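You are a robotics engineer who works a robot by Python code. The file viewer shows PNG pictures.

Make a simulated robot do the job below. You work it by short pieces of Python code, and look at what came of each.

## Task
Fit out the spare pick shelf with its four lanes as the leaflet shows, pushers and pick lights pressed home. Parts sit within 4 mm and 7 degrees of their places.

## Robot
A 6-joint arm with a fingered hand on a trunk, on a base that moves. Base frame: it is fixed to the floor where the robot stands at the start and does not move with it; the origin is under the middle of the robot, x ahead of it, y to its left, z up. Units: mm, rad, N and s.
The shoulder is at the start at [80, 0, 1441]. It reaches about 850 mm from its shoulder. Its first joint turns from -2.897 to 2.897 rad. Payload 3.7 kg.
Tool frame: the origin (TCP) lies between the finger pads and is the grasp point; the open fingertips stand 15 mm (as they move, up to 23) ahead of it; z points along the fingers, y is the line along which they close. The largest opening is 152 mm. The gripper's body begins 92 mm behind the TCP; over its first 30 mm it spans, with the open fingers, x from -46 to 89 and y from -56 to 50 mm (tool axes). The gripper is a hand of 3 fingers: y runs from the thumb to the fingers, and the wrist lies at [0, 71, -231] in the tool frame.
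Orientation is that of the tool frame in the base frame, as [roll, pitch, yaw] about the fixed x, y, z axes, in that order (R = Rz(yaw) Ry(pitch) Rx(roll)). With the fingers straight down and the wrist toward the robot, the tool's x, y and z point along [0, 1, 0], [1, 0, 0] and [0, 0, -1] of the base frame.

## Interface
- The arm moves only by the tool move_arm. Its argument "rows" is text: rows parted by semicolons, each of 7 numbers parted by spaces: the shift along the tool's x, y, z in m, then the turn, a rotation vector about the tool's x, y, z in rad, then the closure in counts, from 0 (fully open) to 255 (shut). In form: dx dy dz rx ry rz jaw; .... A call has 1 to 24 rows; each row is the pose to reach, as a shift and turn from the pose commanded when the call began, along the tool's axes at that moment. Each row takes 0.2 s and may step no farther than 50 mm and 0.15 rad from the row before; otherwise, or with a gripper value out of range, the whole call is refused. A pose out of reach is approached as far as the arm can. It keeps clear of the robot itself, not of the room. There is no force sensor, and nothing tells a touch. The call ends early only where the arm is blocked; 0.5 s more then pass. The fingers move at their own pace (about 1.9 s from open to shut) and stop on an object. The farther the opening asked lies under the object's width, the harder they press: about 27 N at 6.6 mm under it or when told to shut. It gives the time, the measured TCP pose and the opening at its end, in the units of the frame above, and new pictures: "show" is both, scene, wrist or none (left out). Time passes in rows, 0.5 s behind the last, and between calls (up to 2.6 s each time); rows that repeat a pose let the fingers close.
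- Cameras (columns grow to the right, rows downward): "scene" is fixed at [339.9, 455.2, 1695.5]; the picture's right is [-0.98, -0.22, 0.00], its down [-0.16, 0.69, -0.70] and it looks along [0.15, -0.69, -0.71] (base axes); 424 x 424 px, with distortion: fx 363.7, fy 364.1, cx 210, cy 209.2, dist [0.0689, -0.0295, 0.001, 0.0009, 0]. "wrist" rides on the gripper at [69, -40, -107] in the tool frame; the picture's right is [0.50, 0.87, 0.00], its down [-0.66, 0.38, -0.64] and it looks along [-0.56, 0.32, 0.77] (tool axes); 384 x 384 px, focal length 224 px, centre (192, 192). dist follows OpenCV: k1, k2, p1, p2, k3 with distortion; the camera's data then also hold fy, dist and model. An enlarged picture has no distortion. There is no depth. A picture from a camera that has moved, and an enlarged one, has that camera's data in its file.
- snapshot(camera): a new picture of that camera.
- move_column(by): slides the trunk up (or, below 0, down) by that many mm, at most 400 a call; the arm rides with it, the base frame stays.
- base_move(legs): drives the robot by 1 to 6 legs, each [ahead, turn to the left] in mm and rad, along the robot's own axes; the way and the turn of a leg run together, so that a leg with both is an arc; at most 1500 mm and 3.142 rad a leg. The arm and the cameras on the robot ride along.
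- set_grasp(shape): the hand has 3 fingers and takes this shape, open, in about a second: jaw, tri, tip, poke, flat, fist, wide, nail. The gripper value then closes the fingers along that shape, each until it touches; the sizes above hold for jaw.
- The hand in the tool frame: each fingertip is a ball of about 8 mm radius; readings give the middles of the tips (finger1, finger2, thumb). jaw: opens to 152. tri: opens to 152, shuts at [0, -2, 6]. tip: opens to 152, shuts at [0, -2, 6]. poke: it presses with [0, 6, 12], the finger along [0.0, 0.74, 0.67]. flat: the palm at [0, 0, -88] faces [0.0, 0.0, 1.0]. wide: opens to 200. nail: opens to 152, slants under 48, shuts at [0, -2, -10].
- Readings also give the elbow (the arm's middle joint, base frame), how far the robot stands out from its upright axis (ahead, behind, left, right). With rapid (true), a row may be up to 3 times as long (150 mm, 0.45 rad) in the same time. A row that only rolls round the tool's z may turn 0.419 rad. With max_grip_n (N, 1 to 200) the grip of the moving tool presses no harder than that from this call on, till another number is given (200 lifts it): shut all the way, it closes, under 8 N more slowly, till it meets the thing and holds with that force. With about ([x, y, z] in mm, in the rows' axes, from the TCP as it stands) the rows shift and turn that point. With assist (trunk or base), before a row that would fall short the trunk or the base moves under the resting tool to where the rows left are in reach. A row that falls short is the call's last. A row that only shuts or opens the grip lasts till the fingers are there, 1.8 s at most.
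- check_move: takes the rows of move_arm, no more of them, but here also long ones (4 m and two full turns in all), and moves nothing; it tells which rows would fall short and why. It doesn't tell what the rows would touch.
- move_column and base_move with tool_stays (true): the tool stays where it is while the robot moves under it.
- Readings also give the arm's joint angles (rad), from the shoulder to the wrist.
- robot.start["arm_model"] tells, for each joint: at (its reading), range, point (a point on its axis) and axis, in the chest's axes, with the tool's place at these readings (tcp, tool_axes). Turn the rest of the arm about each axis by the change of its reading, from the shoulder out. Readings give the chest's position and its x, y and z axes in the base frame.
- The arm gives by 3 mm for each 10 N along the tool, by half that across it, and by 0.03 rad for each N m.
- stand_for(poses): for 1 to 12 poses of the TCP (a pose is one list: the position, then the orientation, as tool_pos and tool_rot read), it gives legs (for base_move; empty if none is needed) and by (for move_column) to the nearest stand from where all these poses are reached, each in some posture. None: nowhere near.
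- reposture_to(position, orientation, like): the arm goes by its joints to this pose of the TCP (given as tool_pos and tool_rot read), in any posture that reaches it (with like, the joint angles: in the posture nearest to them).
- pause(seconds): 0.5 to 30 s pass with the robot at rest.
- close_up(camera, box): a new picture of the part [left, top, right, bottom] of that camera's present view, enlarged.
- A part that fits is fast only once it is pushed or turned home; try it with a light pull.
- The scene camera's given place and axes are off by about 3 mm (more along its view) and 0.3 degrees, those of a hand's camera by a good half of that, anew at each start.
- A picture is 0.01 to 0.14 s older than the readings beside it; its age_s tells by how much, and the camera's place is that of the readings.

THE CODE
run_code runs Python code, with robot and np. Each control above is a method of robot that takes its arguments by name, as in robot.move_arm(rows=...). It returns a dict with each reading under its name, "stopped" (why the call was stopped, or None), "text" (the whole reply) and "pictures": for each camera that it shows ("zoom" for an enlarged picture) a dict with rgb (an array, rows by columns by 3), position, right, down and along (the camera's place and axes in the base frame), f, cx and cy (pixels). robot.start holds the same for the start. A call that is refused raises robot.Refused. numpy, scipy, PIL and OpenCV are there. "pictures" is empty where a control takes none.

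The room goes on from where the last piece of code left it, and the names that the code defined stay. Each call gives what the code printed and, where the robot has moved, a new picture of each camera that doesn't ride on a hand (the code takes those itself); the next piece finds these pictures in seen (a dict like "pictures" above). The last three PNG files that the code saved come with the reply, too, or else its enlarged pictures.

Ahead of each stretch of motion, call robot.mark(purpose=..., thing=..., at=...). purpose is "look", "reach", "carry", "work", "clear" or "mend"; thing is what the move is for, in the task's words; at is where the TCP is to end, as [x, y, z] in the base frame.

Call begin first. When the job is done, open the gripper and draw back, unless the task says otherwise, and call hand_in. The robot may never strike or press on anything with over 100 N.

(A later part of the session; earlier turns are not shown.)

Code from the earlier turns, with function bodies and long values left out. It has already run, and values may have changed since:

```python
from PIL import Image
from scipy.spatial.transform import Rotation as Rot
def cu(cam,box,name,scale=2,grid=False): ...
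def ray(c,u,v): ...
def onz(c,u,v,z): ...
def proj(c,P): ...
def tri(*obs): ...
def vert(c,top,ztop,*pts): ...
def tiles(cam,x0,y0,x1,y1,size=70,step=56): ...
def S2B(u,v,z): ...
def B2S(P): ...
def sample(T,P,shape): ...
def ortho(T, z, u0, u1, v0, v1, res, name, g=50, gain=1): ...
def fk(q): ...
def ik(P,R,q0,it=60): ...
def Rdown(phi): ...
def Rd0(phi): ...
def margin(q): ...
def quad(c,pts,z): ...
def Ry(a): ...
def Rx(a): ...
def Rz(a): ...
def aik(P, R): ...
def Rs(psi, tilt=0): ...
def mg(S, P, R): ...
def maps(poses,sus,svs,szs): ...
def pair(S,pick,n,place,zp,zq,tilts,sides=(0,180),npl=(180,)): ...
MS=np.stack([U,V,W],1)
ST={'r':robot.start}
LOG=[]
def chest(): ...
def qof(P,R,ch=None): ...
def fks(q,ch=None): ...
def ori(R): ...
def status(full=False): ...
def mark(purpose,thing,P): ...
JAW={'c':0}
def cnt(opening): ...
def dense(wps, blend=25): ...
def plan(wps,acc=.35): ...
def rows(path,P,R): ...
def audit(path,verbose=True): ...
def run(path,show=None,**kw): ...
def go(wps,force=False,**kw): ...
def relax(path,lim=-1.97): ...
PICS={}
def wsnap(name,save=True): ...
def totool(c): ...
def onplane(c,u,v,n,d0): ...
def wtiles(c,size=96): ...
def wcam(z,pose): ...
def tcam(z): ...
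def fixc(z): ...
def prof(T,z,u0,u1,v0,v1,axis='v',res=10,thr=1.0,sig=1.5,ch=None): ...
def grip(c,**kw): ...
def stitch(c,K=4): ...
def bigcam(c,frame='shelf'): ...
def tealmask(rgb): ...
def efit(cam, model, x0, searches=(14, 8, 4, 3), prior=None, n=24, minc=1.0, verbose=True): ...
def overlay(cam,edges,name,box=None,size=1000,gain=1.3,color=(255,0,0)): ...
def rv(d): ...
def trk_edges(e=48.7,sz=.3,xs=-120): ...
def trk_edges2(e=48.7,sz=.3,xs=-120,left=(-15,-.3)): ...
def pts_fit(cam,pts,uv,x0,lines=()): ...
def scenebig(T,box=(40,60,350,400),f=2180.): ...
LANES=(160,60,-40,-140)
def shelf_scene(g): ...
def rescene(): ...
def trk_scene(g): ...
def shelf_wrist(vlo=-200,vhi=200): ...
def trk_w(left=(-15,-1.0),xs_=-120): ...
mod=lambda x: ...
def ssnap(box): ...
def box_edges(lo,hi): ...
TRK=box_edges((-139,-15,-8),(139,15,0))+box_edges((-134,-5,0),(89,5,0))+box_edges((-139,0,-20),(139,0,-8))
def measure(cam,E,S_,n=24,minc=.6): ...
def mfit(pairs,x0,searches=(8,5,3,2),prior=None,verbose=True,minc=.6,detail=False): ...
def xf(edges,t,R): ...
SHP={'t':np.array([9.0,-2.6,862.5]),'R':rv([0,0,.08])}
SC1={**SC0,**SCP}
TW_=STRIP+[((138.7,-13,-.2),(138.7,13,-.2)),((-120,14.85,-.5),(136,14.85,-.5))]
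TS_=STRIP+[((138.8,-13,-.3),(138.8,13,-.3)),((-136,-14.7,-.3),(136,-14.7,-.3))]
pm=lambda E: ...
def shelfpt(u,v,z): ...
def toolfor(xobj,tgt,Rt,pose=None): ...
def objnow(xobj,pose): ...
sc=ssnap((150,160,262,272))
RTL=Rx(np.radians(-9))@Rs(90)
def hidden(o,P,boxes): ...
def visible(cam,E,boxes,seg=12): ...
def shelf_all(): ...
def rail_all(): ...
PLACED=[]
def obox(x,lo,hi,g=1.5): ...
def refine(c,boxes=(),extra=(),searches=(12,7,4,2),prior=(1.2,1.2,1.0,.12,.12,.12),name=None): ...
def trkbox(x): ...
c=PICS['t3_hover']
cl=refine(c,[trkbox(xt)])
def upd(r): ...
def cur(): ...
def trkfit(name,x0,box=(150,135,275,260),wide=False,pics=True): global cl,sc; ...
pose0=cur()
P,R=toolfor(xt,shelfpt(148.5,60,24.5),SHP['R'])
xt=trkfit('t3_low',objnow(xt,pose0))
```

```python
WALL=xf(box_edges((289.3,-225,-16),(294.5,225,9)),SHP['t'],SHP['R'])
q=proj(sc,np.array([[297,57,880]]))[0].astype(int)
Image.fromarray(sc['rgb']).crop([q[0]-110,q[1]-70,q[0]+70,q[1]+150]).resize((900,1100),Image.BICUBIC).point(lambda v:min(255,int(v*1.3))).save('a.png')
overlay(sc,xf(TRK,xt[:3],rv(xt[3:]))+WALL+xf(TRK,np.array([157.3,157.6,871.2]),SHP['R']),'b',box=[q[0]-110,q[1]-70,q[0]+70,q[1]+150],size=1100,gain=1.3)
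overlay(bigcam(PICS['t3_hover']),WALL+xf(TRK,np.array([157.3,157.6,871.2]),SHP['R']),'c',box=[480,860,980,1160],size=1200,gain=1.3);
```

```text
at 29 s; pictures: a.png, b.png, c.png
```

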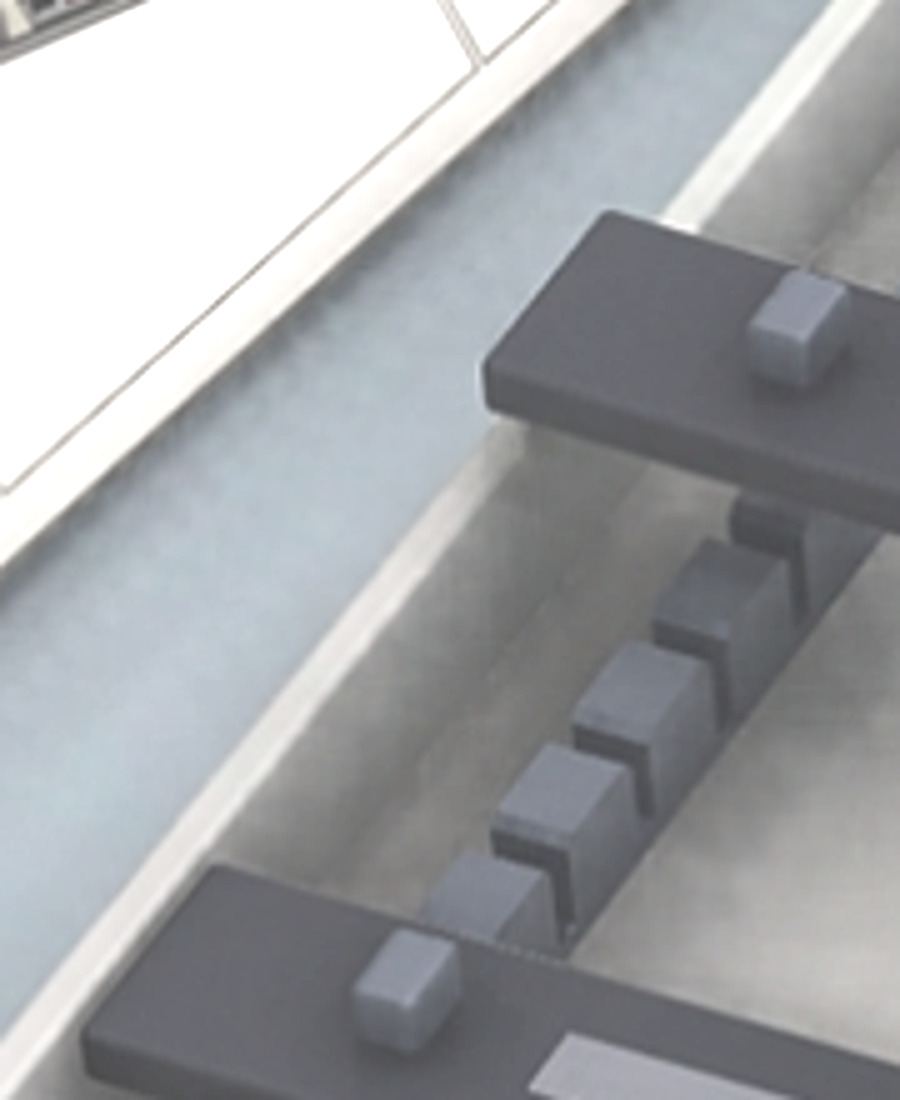

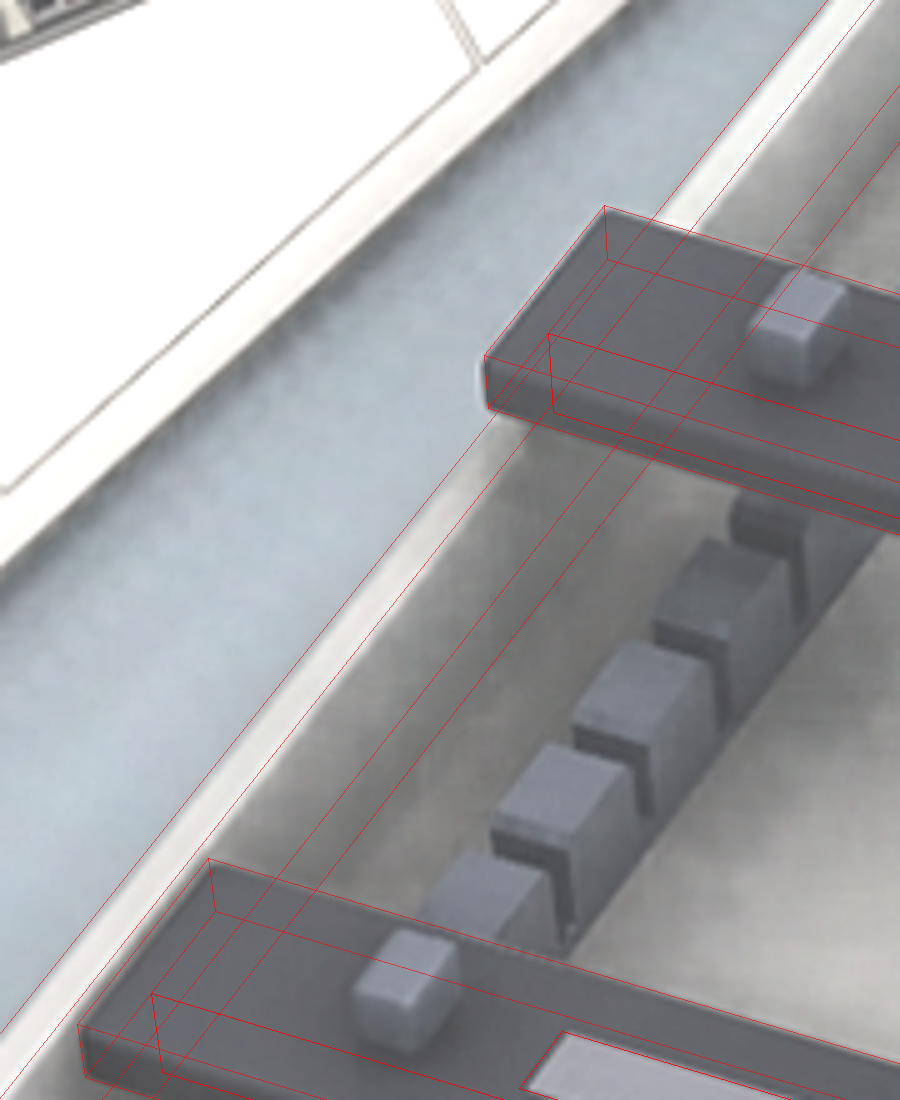

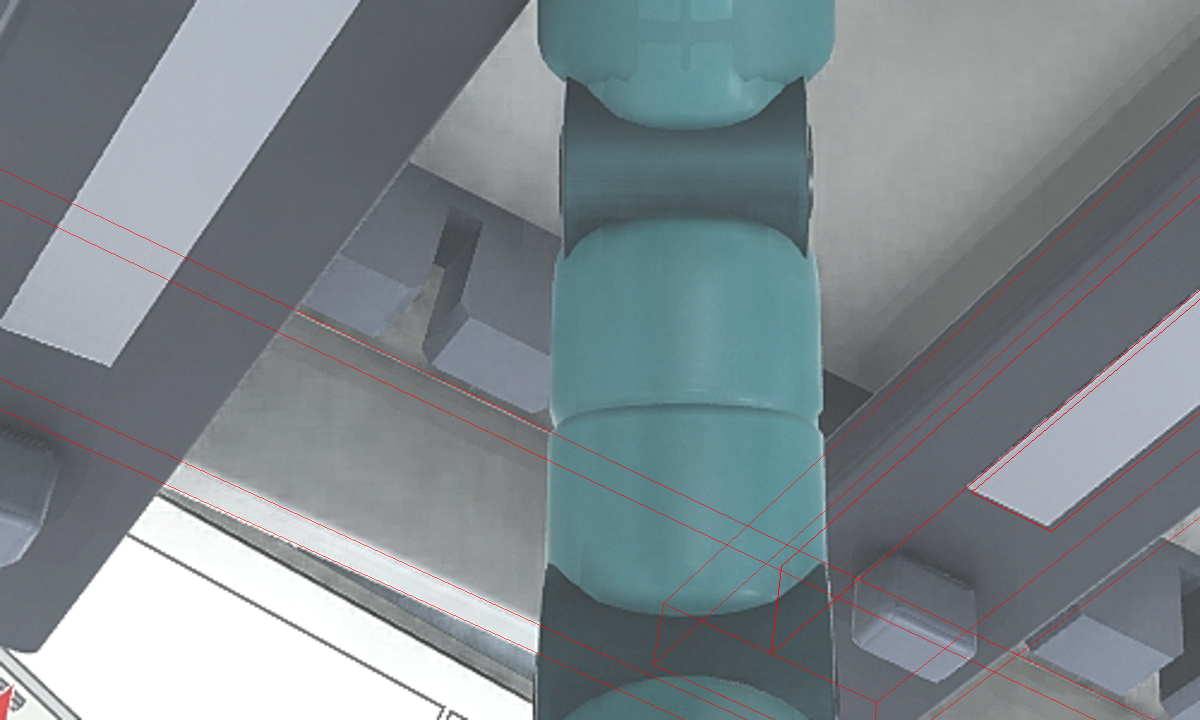

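```python
pose0=cur()
xl=xt.copy();xl[4]=-0.6
P1,R=toolfor(xl,shelfpt(147.5,60,24.5),SHP['R']);P2,_=toolfor(xl,shelfpt(147.7,60,8.3),SHP['R']);print(P2,ori(R))
path=[(P1,R,JAW['c'])]+[(P1+(P2-P1)*s,R,JAW['c']) for s in (.2,.5,.8,1)]
run(path);status()
x0=objnow(xl,pose0);x0[4]=0
xt=trkfit('t3_in',x0);print(shelfpt(148.5,60,8.5))
```

```text
[156.39740987  67.5250709  871.6719149 ] psi 90.26 rx 2.66 tilt -0.64
t 30.8 stopped None | P [156.   67.7 871.4] psi 90.24 rx 2.73 tilt -0.57 | open 41.9 q [-0.424, 0.579, 0.0, 0.693, -0.787, -1.115, -1.634]
   S [-269.  308. 1477.] h -44.8 tips [[18.2, 11.2, 4.8], [-17.7, 9.3, 4.1], [-0.4, -30.7, 6.3]]
fit [ 0.15  0.53  0.1  -0.13 -0.    0.01] sd [0.37 0.21 0.39 0.07 0.15 0.12] n [44] mad [0.06]
fit [160.97  57.28 870.8   -0.14   0.06   0.09] sd [0.36 0.02 0.08 0.26 0.06 0.02] n [51, 52] mad [0.18, 0.27]
   {0: (14, 0.0), 1: (18, 0.1), 4: (11, 0.1), 5: (8, -0.4)}
   {0: (16, -0.3), 1: (18, -0.0), 3: (1, -2.1), 4: (1, -2.4), 5: (16, 0.3)}
[157.41607947  57.60728656 871.        ]
at 31 s; pictures: scene, b.png, a.png
```

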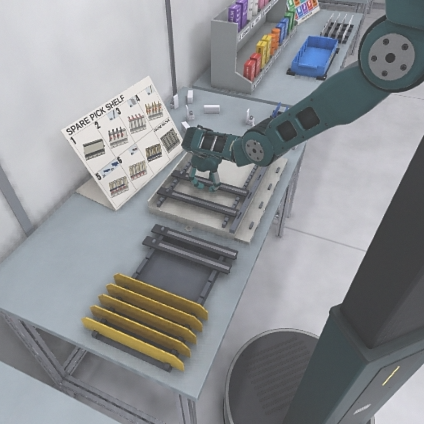

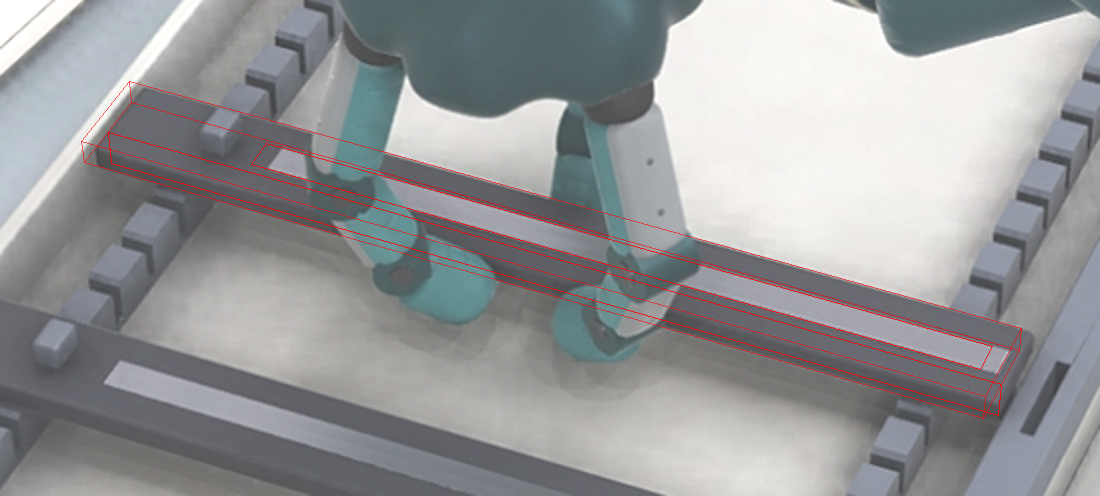

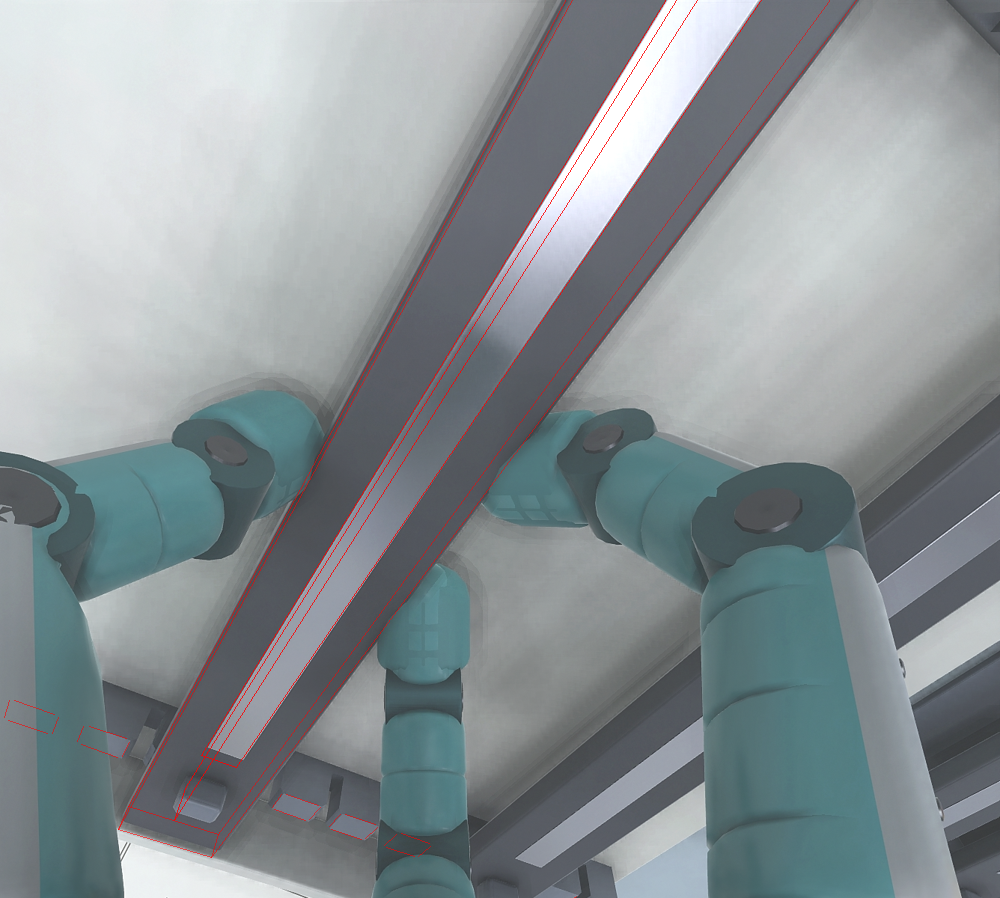

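```python
PLACED.append(trkbox([156.5,57.5,871,0,0,0]))
mark('clear','track',(155,70,905))
grip(cnt(64))
P,R=cur()
mark('reach','track',(105,353.6,845))
go([dict(P=P+[0,0,36],R=R,v=.6,b=16),dict(P=(112,320,906),R=Rs(90),jaw=cnt(54),b=25),dict(P=(105,353.6,872),v=.5)])
c=wsnap('t2_pre',False);stitch(c);cl=bigcam(c)
x2=mfit([(cl,lambda x:xf(TW_,np.array([x[0],x[1],842.3]),rv([0,0,x[2]])))],[105,345.2,.1],searches=(14,9,5,3,2),detail=True)
for S in [(-250,190,1477),(-240,170,1477),(-250,160,1477),(-260,150,1477),(-230,190,1477)]:
    print(S,[None if mg(S,P,Rs(90))[1] is None else mg(S,P,Rs(90))[1][[3,5]].round(2) for P in [(105,300,845),(105,300,910),(157,-33,871),(157,-133,871)]])
```

```text
t 32.1 stopped None | P [156.3  67.2 871.2] psi 90.24 rx 2.61 tilt -0.57 | open 64.8 q [-0.424, 0.579, 0.0, 0.688, -0.789, -1.114, -1.63]
   S [-269.  308. 1477.] h -44.8 tips [[35.1, 19.0, 5.9], [-35.0, 20.1, 5.9], [0.4, -40.7, 6.0]]
rows 11 min margin 0.28 at 7 elbow min 0.75 max dq 0.17 zmin 872 end q [-1.08  0.3   0.    1.18 -0.67 -1.69 -1.28]
t 34.8 stopped None | P [105.8 353.2 872.2] psi 90.21 rx 0.03 tilt -0.06 | open 53.8 q [-1.086, 0.298, 0.0, 1.185, -0.667, -1.696, -1.285]
   S [-269.  308. 1477.] h -44.8 tips [[30.2, 18.3, 5.4], [-29.7, 17.5, 5.4], [0.4, -35.7, 5.8]]
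fit [108.2  344.12   0.07] sd [0.1  0.02 0.03] n [54] mad [0.33]
   {0: (16, -0.1), 1: (15, 0.4), 2: (3, -1.5), 4: (10, 0.1), 5: (10, -0.9)}
(-250, 190, 1477) [array([ 0.99, -1.68]), array([ 1.32, -1.91]), array([ 0.9 , -1.19]), None]
(-240, 170, 1477) [array([ 0.98, -1.71]), array([ 1.32, -1.94]), array([ 1.02, -1.25]), array([ 0.66, -1.  ])]
(-250, 160, 1477) [array([ 0.89, -1.68]), array([ 1.25, -1.93]), array([ 0.97, -1.25]), array([ 0.61, -1.  ])]
(-260, 150, 1477) [array([ 0.77, -1.65]), array([ 1.17, -1.91]), array([ 0.92, -1.26]), array([ 0.55, -0.99])]
(-230, 190, 1477) [array([ 1.09, -1.73]), array([ 1.41, -1.95]), array([ 1.03, -1.22]), array([ 0.64, -0.96])]
at 35 s; pictures: scene, 381_zoom.png, 382_zoom.png, 383_zoom.png
```

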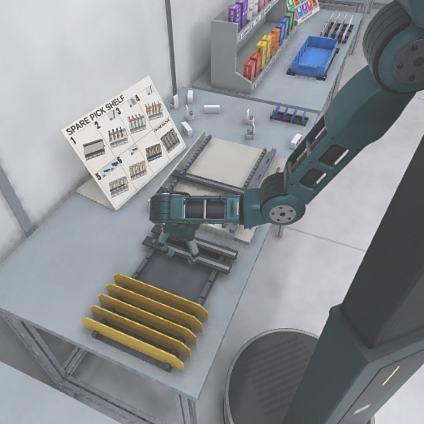

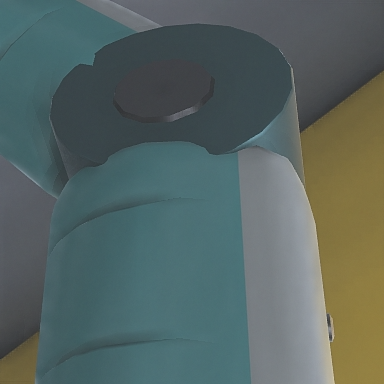

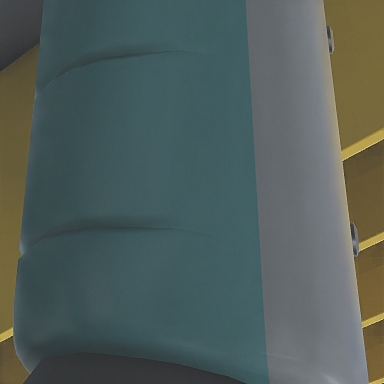

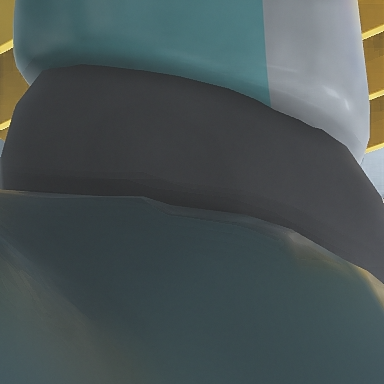

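```python
go([dict(P=(106,352.8,860),R=Rs(90),v=.4,b=8),dict(P=(106,352.8,845),v=.3)])
grip(cnt(38.5),max_grip_n=20)
mark('carry','track',(157,-33,872))
P,R=cur()
go([dict(P=P+[0,0,22],R=R,v=.35,b=3),dict(P=(108,340,918),v=.7)])
upd(robot.base_move(legs=[[131,float(np.radians(-28))]]));status()
RTL=Rx(np.radians(-4))@Rs(90)
go([dict(P=(150,-20,917),R=RTL,b=20),dict(P=(155.5,-33,901),v=.5)])
P,R=cur()
xt=trkfit('t2_hover',np.r_[P+[0,-10,-1],0,0,0],box=(160,120,285,245),wide=True);print(shelfpt(148,-40,8.5))
```

```text
rows 3 min margin 0.34 at 0 elbow min 1.03 max dq 0.08 zmin 845 end q [-1.08  0.33  0.    1.03 -0.66 -1.59 -1.21]
t 35.8 stopped None | P [105.  351.9 844.5] psi 89.81 rx -0.09 tilt -0.17 | open 53.8 q [-1.082, 0.33, 0.0, 1.031, -0.66, -1.602, -1.206]
   S [-269.  308. 1477.] h -44.8 tips [[30.2, 18.3, 5.4], [-29.7, 17.5, 5.4], [0.4, -35.7, 5.8]]
t 37.1 stopped None | P [104.9 351.8 844.4] psi 89.81 rx -0.09 tilt -0.06 | open 39.8 q [-1.082, 0.33, 0.0, 1.031, -0.66, -1.602, -1.206]
   S [-269.  308. 1477.] h -44.8 tips [[16.3, 8.2, 1.9], [-15.5, 8.7, 1.6], [0.2, -29.9, 6.0]]
rows 5 min margin 0.19 at 4 elbow min 1.07 max dq 0.11 zmin 852 end q [-1.05  0.28  0.    1.39 -0.69 -1.82 -1.43]
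t 38.6 stopped None | P [108.7 340.4 918.6] psi 89.81 rx -0.09 tilt -0.17 | open 40.8 q [-1.051, 0.279, 0.0, 1.395, -0.693, -1.827, -1.428]
   S [-269.  308. 1477.] h -44.8 tips [[16.3, 8.2, 1.9], [-15.5, 8.7, 1.6], [0.1, -30.5, 6.7]]
t 40.5 stopped None | P [116.4  31.3 919.2] psi 61.79 rx 0.09 tilt -0.11 | open 41.1 q [-1.052, 0.281, 0.0, 1.391, -0.693, -1.826, -1.426]
   S [-234.  178. 1477.] h -72.6 tips [[16.2, 10.1, 2.7], [-17.5, 10.9, 3.1], [0.1, -30.5, 6.7]]
rows 7 min margin 0.20 at 0 elbow min 1.21 max dq 0.11 zmin 901 end q [-0.96  0.34  0.    1.21 -0.75 -1.34 -1.78]
t 42.4 stopped None | P [155.6 -35.2 900.8] psi 89.92 rx 3.87 tilt 0.06 | open 41.1 q [-0.958, 0.342, 0.0, 1.208, -0.744, -1.342, -1.784]
   S [-232.  176. 1475.] h -72.7 tips [[16.2, 10.1, 2.7], [-17.5, 10.9, 3.1], [0.1, -30.5, 6.7]]
fit [ 0.31 -1.3   0.98 -0.08 -0.04 -0.1 ] sd [0.22 0.12 0.14 0.04 0.12 0.05] n [68] mad [0.07]
fit [155.53 -43.33 900.17   0.68  -0.45   0.09] sd [0.19 0.02 0.06 0.25 0.04 0.02] n [51, 51] mad [0.17, 0.19]
   {0: (12, -0.0), 1: (18, 0.0), 2: (4, 0.2), 4: (11, -0.0), 5: (6, -0.1)}
   {0: (14, -0.3), 1: (18, -0.0), 2: (2, -0.3), 3: (1, -0.5), 5: (16, 0.2)}
[157.05570625 -42.39331409 871.        ]
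at 42 s; pictures: scene, b.png, a.png
```

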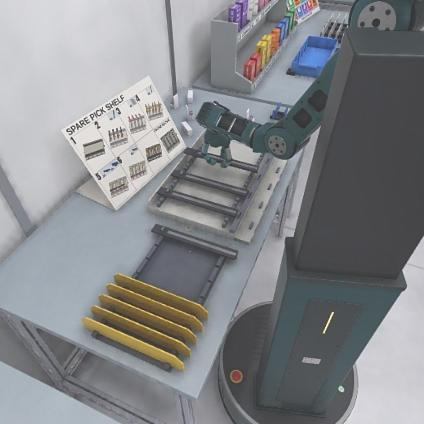

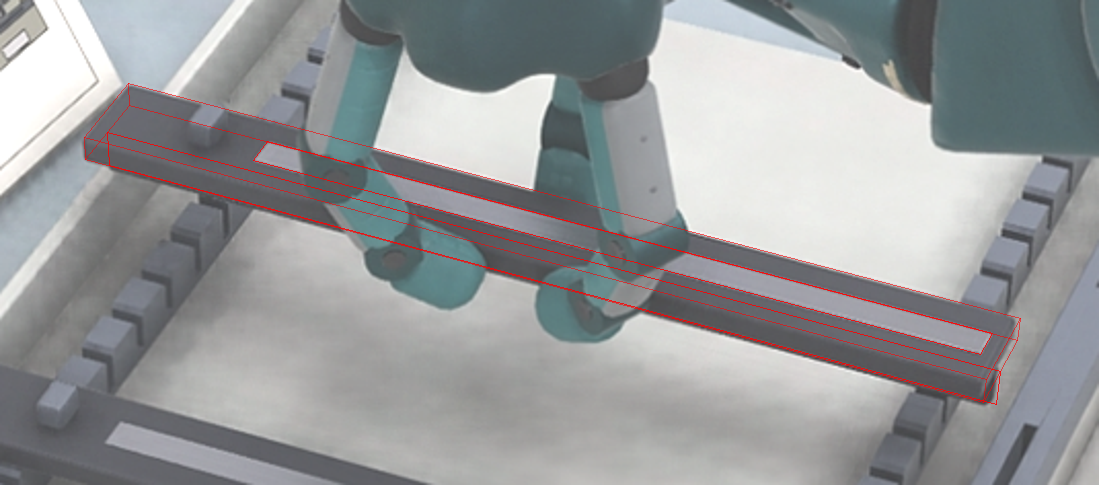

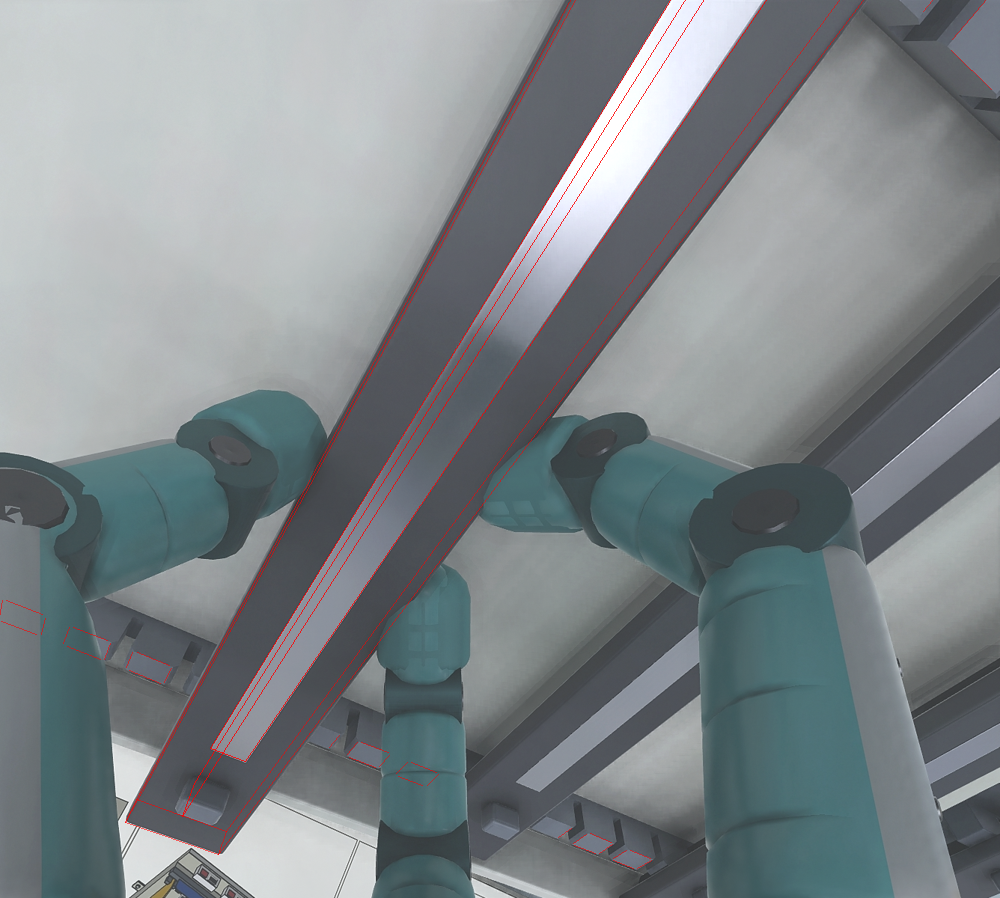

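```python
def trk_insert(lane,name,box):
    global xt
    pose0=cur()
    P1,R=toolfor(xt,shelfpt(147.8,lane,31),SHP['R']);P2,_=toolfor(xt,shelfpt(147.8,lane,8.3),SHP['R'])
    go([dict(P=P1,R=R,v=.15,b=2),dict(P=P2,v=.13)])
    print('aim',P2.round(1));xt=trkfit(name,objnow(xt,pose0),box=box);print(shelfpt(147.8,lane,8.5))
trk_insert(-40,'t2_in',(160,120,285,245))
```

```text
rows 6 min margin 0.67 at 0 elbow min 1.05 max dq 0.03 zmin 870 end q [-0.97  0.37  0.    1.05 -0.78 -1.26 -1.68]
t 44.0 stopped None | P [155.8 -34.4 870.9] psi 90.12 rx 4.45 tilt -0.29 | open 41.0 q [-0.967, 0.372, 0.0, 1.042, -0.784, -1.251, -1.679]
   S [-233.  176. 1475.] h -72.7 tips [[16.2, 10.1, 2.7], [-17.5, 10.9, 3.1], [0.1, -30.5, 6.7]]
aim [156.6 -33.  870.3]
fit [-0.67 -0.91  1.1  -0.11 -0.01 -0.1 ] sd [0.13 0.17 0.31 0.04 0.15 0.06] n [61] mad [0.05]
fit [159.78 -42.89 870.56  -0.36  -0.28   0.35] sd [0.33 0.03 0.08 0.39 0.05 0.02] n [44, 51] mad [0.34, 0.19]
   {0: (19, 0.1), 1: (12, 0.2), 4: (9, 0.2), 5: (4, -1.0)}
   {0: (14, -0.4), 1: (17, 0.0), 3: (1, -1.4), 4: (2, -0.7), 5: (17, 0.2)}
[156.85570645 -42.39359335 871.        ]
at 44 s; pictures: scene, b.png, a.png
```

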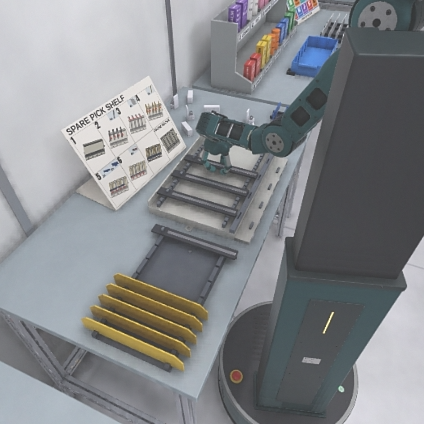

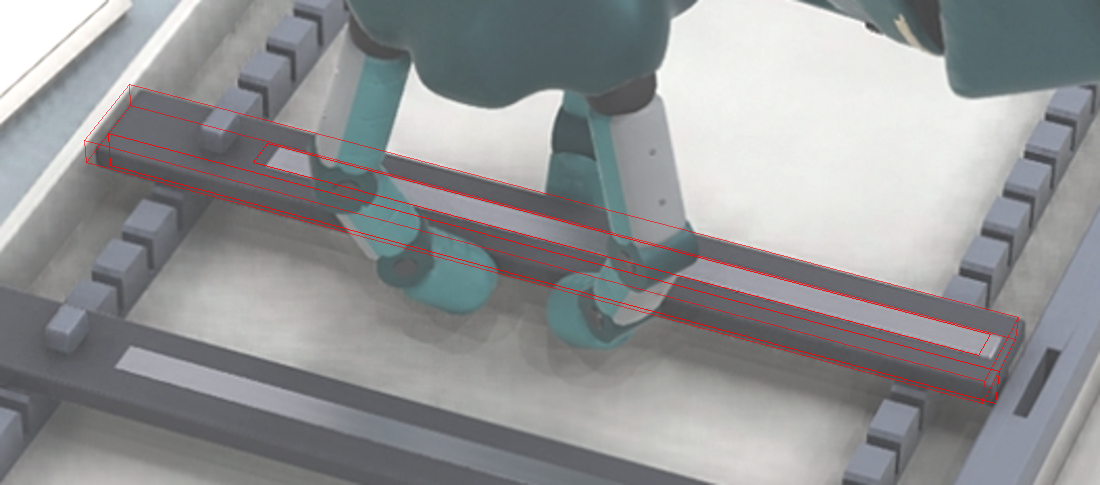

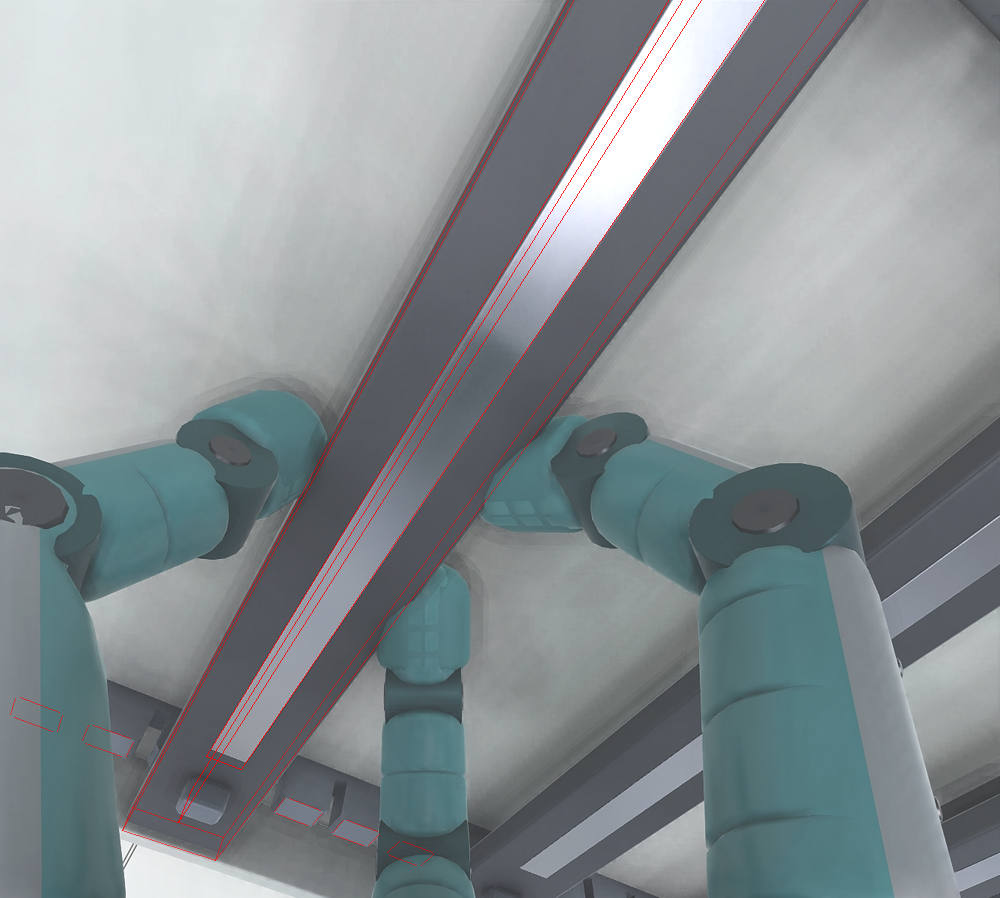

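```python
PLACED.append(trkbox([156.5,-42.5,871,0,0,0]))
mark('clear','track',(155,-33,905))
grip(cnt(64))
P,R=cur()
mark('reach','track',(105,299.6,845))
go([dict(P=P+[0,0,36],R=R,v=.6,b=16),dict(P=(114,262,904),R=Rs(90),jaw=cnt(56),b=22),dict(P=(105,299.6,870),v=.5)])
c=wsnap('t1_pre',False);stitch(c);cl=bigcam(c)
x2=mfit([(cl,pm(TW_)),(SC1,pm(TS_))],[105,291.2,842.3,0,0,.1],searches=(14,9,5,3,2),detail=True)
overlay(cl,xf(TRK,x2[:3],rv(x2[3:])),'a',box=[0,0,1536,1536],size=700,gain=1.3);
```

```text
t 45.0 stopped None | P [155.8 -34.3 870.8] psi 90.12 rx 4.45 tilt -0.29 | open 63.9 q [-0.967, 0.37, 0.0, 1.044, -0.784, -1.251, -1.679]
   S [-233.  176. 1475.] h -72.7 tips [[35.7, 20.0, 5.9], [-34.1, 19.6, 5.6], [0.0, -40.8, 5.4]]
rows 12 min margin 0.13 at 8 elbow min 1.10 max dq 0.12 zmin 870 end q [-1.79  0.29  0.    1.19 -0.61 -1.83 -1.1 ]
t 47.8 stopped None | P [103.4 300.7 870.4] psi 90.04 rx 0.26 tilt -0.23 | open 55.2 q [-1.794, 0.304, 0.0, 1.168, -0.614, -1.822, -1.096]
   S [-233.  176. 1475.] h -72.7 tips [[31.6, 18.1, 6.0], [-30.8, 17.6, 5.7], [-0.1, -35.5, 6.4]]
fit [107.15 290.89 841.84  -0.71  -0.25   0.15] sd [0.28 0.03 0.07 0.42 0.06 0.03] n [48, 66] mad [0.38, 0.25]
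   {0: (18, 0.0), 1: (11, 1.0), 2: (3, -1.2), 4: (10, 0.2), 5: (6, -1.9)}
   {0: (22, -0.3), 1: (24, -0.1), 5: (20, 0.5)}
at 48 s; pictures: scene, a.png
```

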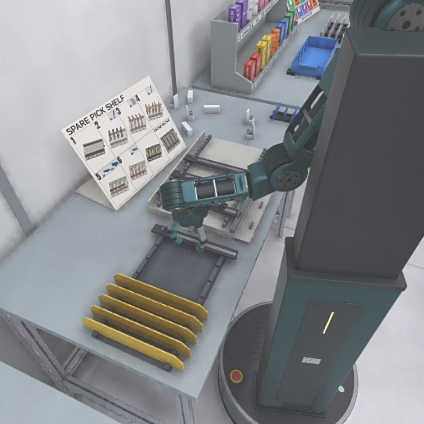

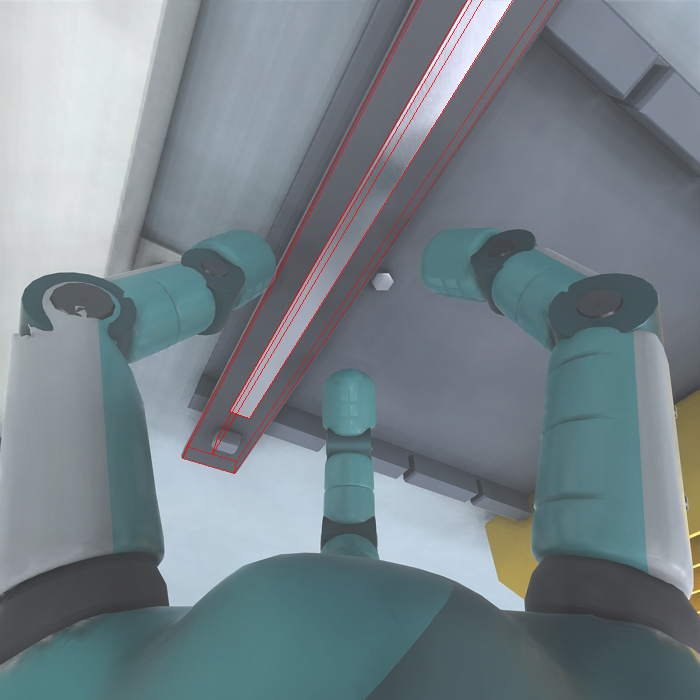

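```python
go([dict(P=(105,299.2,860),R=Rs(90),v=.4,b=8),dict(P=(105,299.2,845),v=.3)])
grip(cnt(38.5),max_grip_n=20)
mark('carry','track',(156,-133,871))
P,R=cur()
go([dict(P=P+[0,0,22],R=R,v=.35,b=3),dict(P=(108,290,916),v=.7,b=20),dict(P=(150,-105,917),R=RTL,b=20),dict(P=(155.5,-133,901),v=.5)])
P,R=cur()
xt=trkfit('t1_hover',np.r_[P+[0,-9,-1],0,0,0],box=(170,105,295,230),wide=True);print(shelfpt(148,-140,8.5))
```

```text
rows 3 min margin 0.20 at 0 elbow min 1.05 max dq 0.07 zmin 845 end q [-1.79  0.32  0.    1.05 -0.6  -1.73 -1.04]
t 48.8 stopped None | P [105.3 298.  843.9] psi 89.98 rx 0.03 tilt 0.11 | open 55.2 q [-1.785, 0.325, 0.0, 1.037, -0.604, -1.719, -1.035]
   S [-232.  176. 1475.] h -72.7 tips [[31.6, 18.1, 6.0], [-30.8, 17.6, 5.7], [-0.1, -35.5, 6.4]]
t 50.1 stopped None | P [105.1 298.3 844.1] psi 89.92 rx 0.03 tilt 0.11 | open 29.1 q [-1.785, 0.325, 0.0, 1.037, -0.602, -1.721, -1.033]
   S [-233.  176. 1475.] h -72.7 tips [[9.4, 4.6, -0.1], [-5.4, 3.2, -1.5], [0.6, -13.1, 1.0]]
rows 15 min margin 0.06 at 3 elbow min 0.97 max dq 0.12 zmin 852 end q [-0.75  0.49  0.    0.97 -0.73 -1.13 -1.88]
t 53.6 stopped None | P [ 158.3 -133.   898.2] psi 90.00 rx 3.70 tilt -0.29 | open 21.7 q [-0.75, 0.508, 0.0, 0.927, -0.733, -1.121, -1.868]
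   S [-233.  176. 1475.] h -72.7 tips [[17.3, 9.6, 5.7], [-16.0, 9.5, 5.9], [-0.4, -19.8, 7.1]]
fit [ 3.18  0.39 -1.64  0.05 -0.09  0.11] sd [0.26 0.14 0.18 0.06 0.14 0.06] n [30] mad [0.1]
fit [ 128.91 -144.16  904.31   35.24   -5.09   -2.13] sd [0.3  0.06 0.12 0.65 0.08 0.07] n [6, 33] mad [0.31, 0.76]
   {0: (2, 0.2), 1: (1, 0.3), 2: (1, -0.0), 4: (1, 0.1), 5: (1, -0.5)}
   {0: (11, 0.1), 1: (10, -0.7), 3: (1, -0.5), 5: (11, 0.1)}
[ 157.19533255 -142.39321662  871.        ]
at 54 s; pictures: scene, b.png, a.png
```

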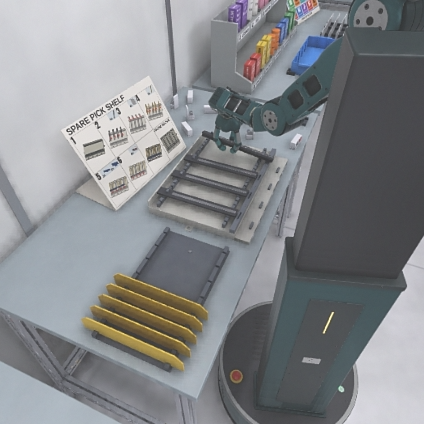

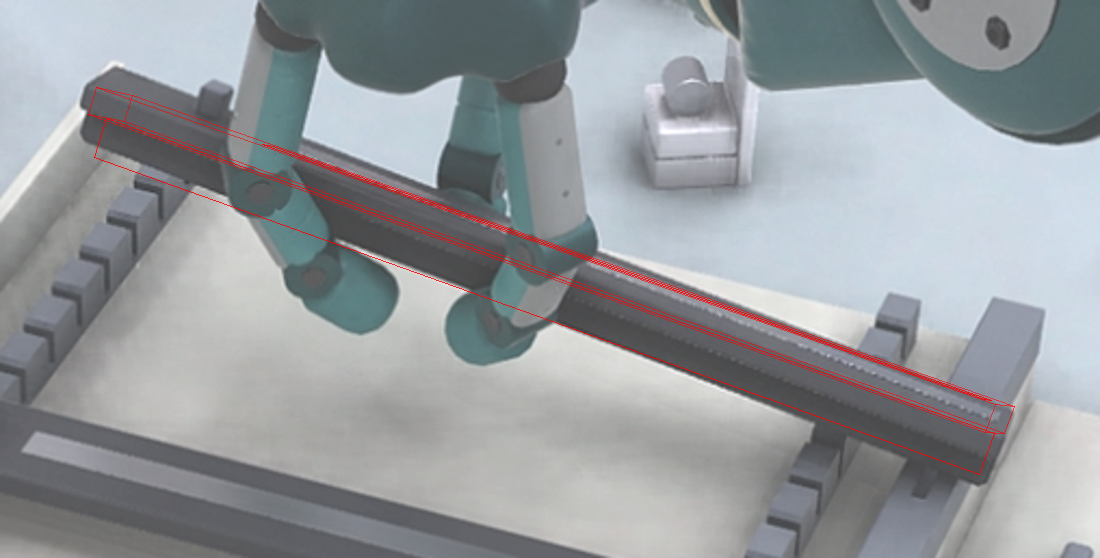

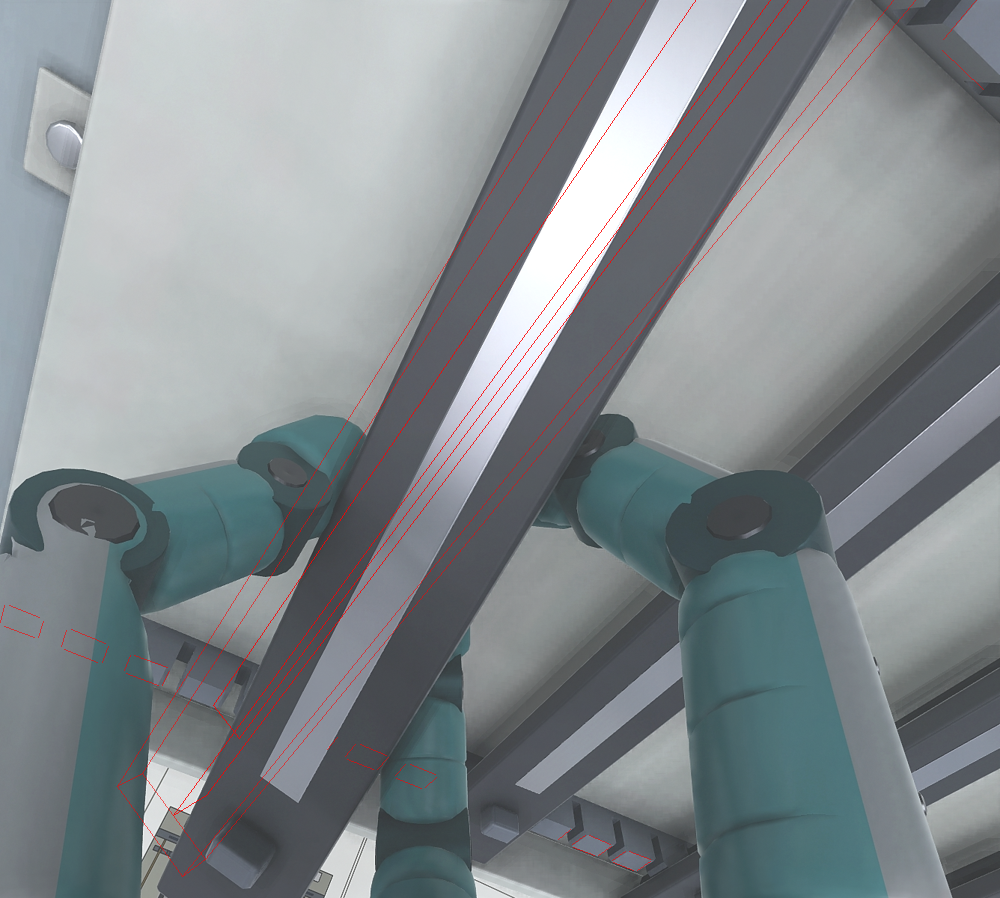

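```python
x1=pts_fit(cl,[(89,-5,.2),(89,5,.2)],[(548.7,1036.7),(599.5,1071.5)],[140,-140,915,25,-6,0],[((-50,y,z),(50,y,z),q) for y,z,q in [(-5,.2,(1077.8,0)),(5,.2,(1196.7,0)),(15.2,-.8,(1337,0)),(-15.2,-.8,(961.5,0)),(15.2,-.8,(613,1195)),(-15.2,-.8,(415,1180))]])
overlay(sc,xf(TRK,x1[:3],rv(x1[3:])),'b',size=1400,gain=1.5)
overlay(cl,xf(TRK,x1[:3],rv(x1[3:])),'a',box=[200,0,1536,1400],size=1200,gain=1.3)
Image.fromarray(np.clip(sc['rgb']*1.4,0,255).astype(np.uint8)).resize((1500,1500),Image.BICUBIC).crop([300,250,1400,850]).save('c.png')
```

```text
pnp [ 116.85 -141.98  912.8    25.24  -11.13    6.12] 3.2
at 54 s; pictures: b.png, a.png, c.png
```

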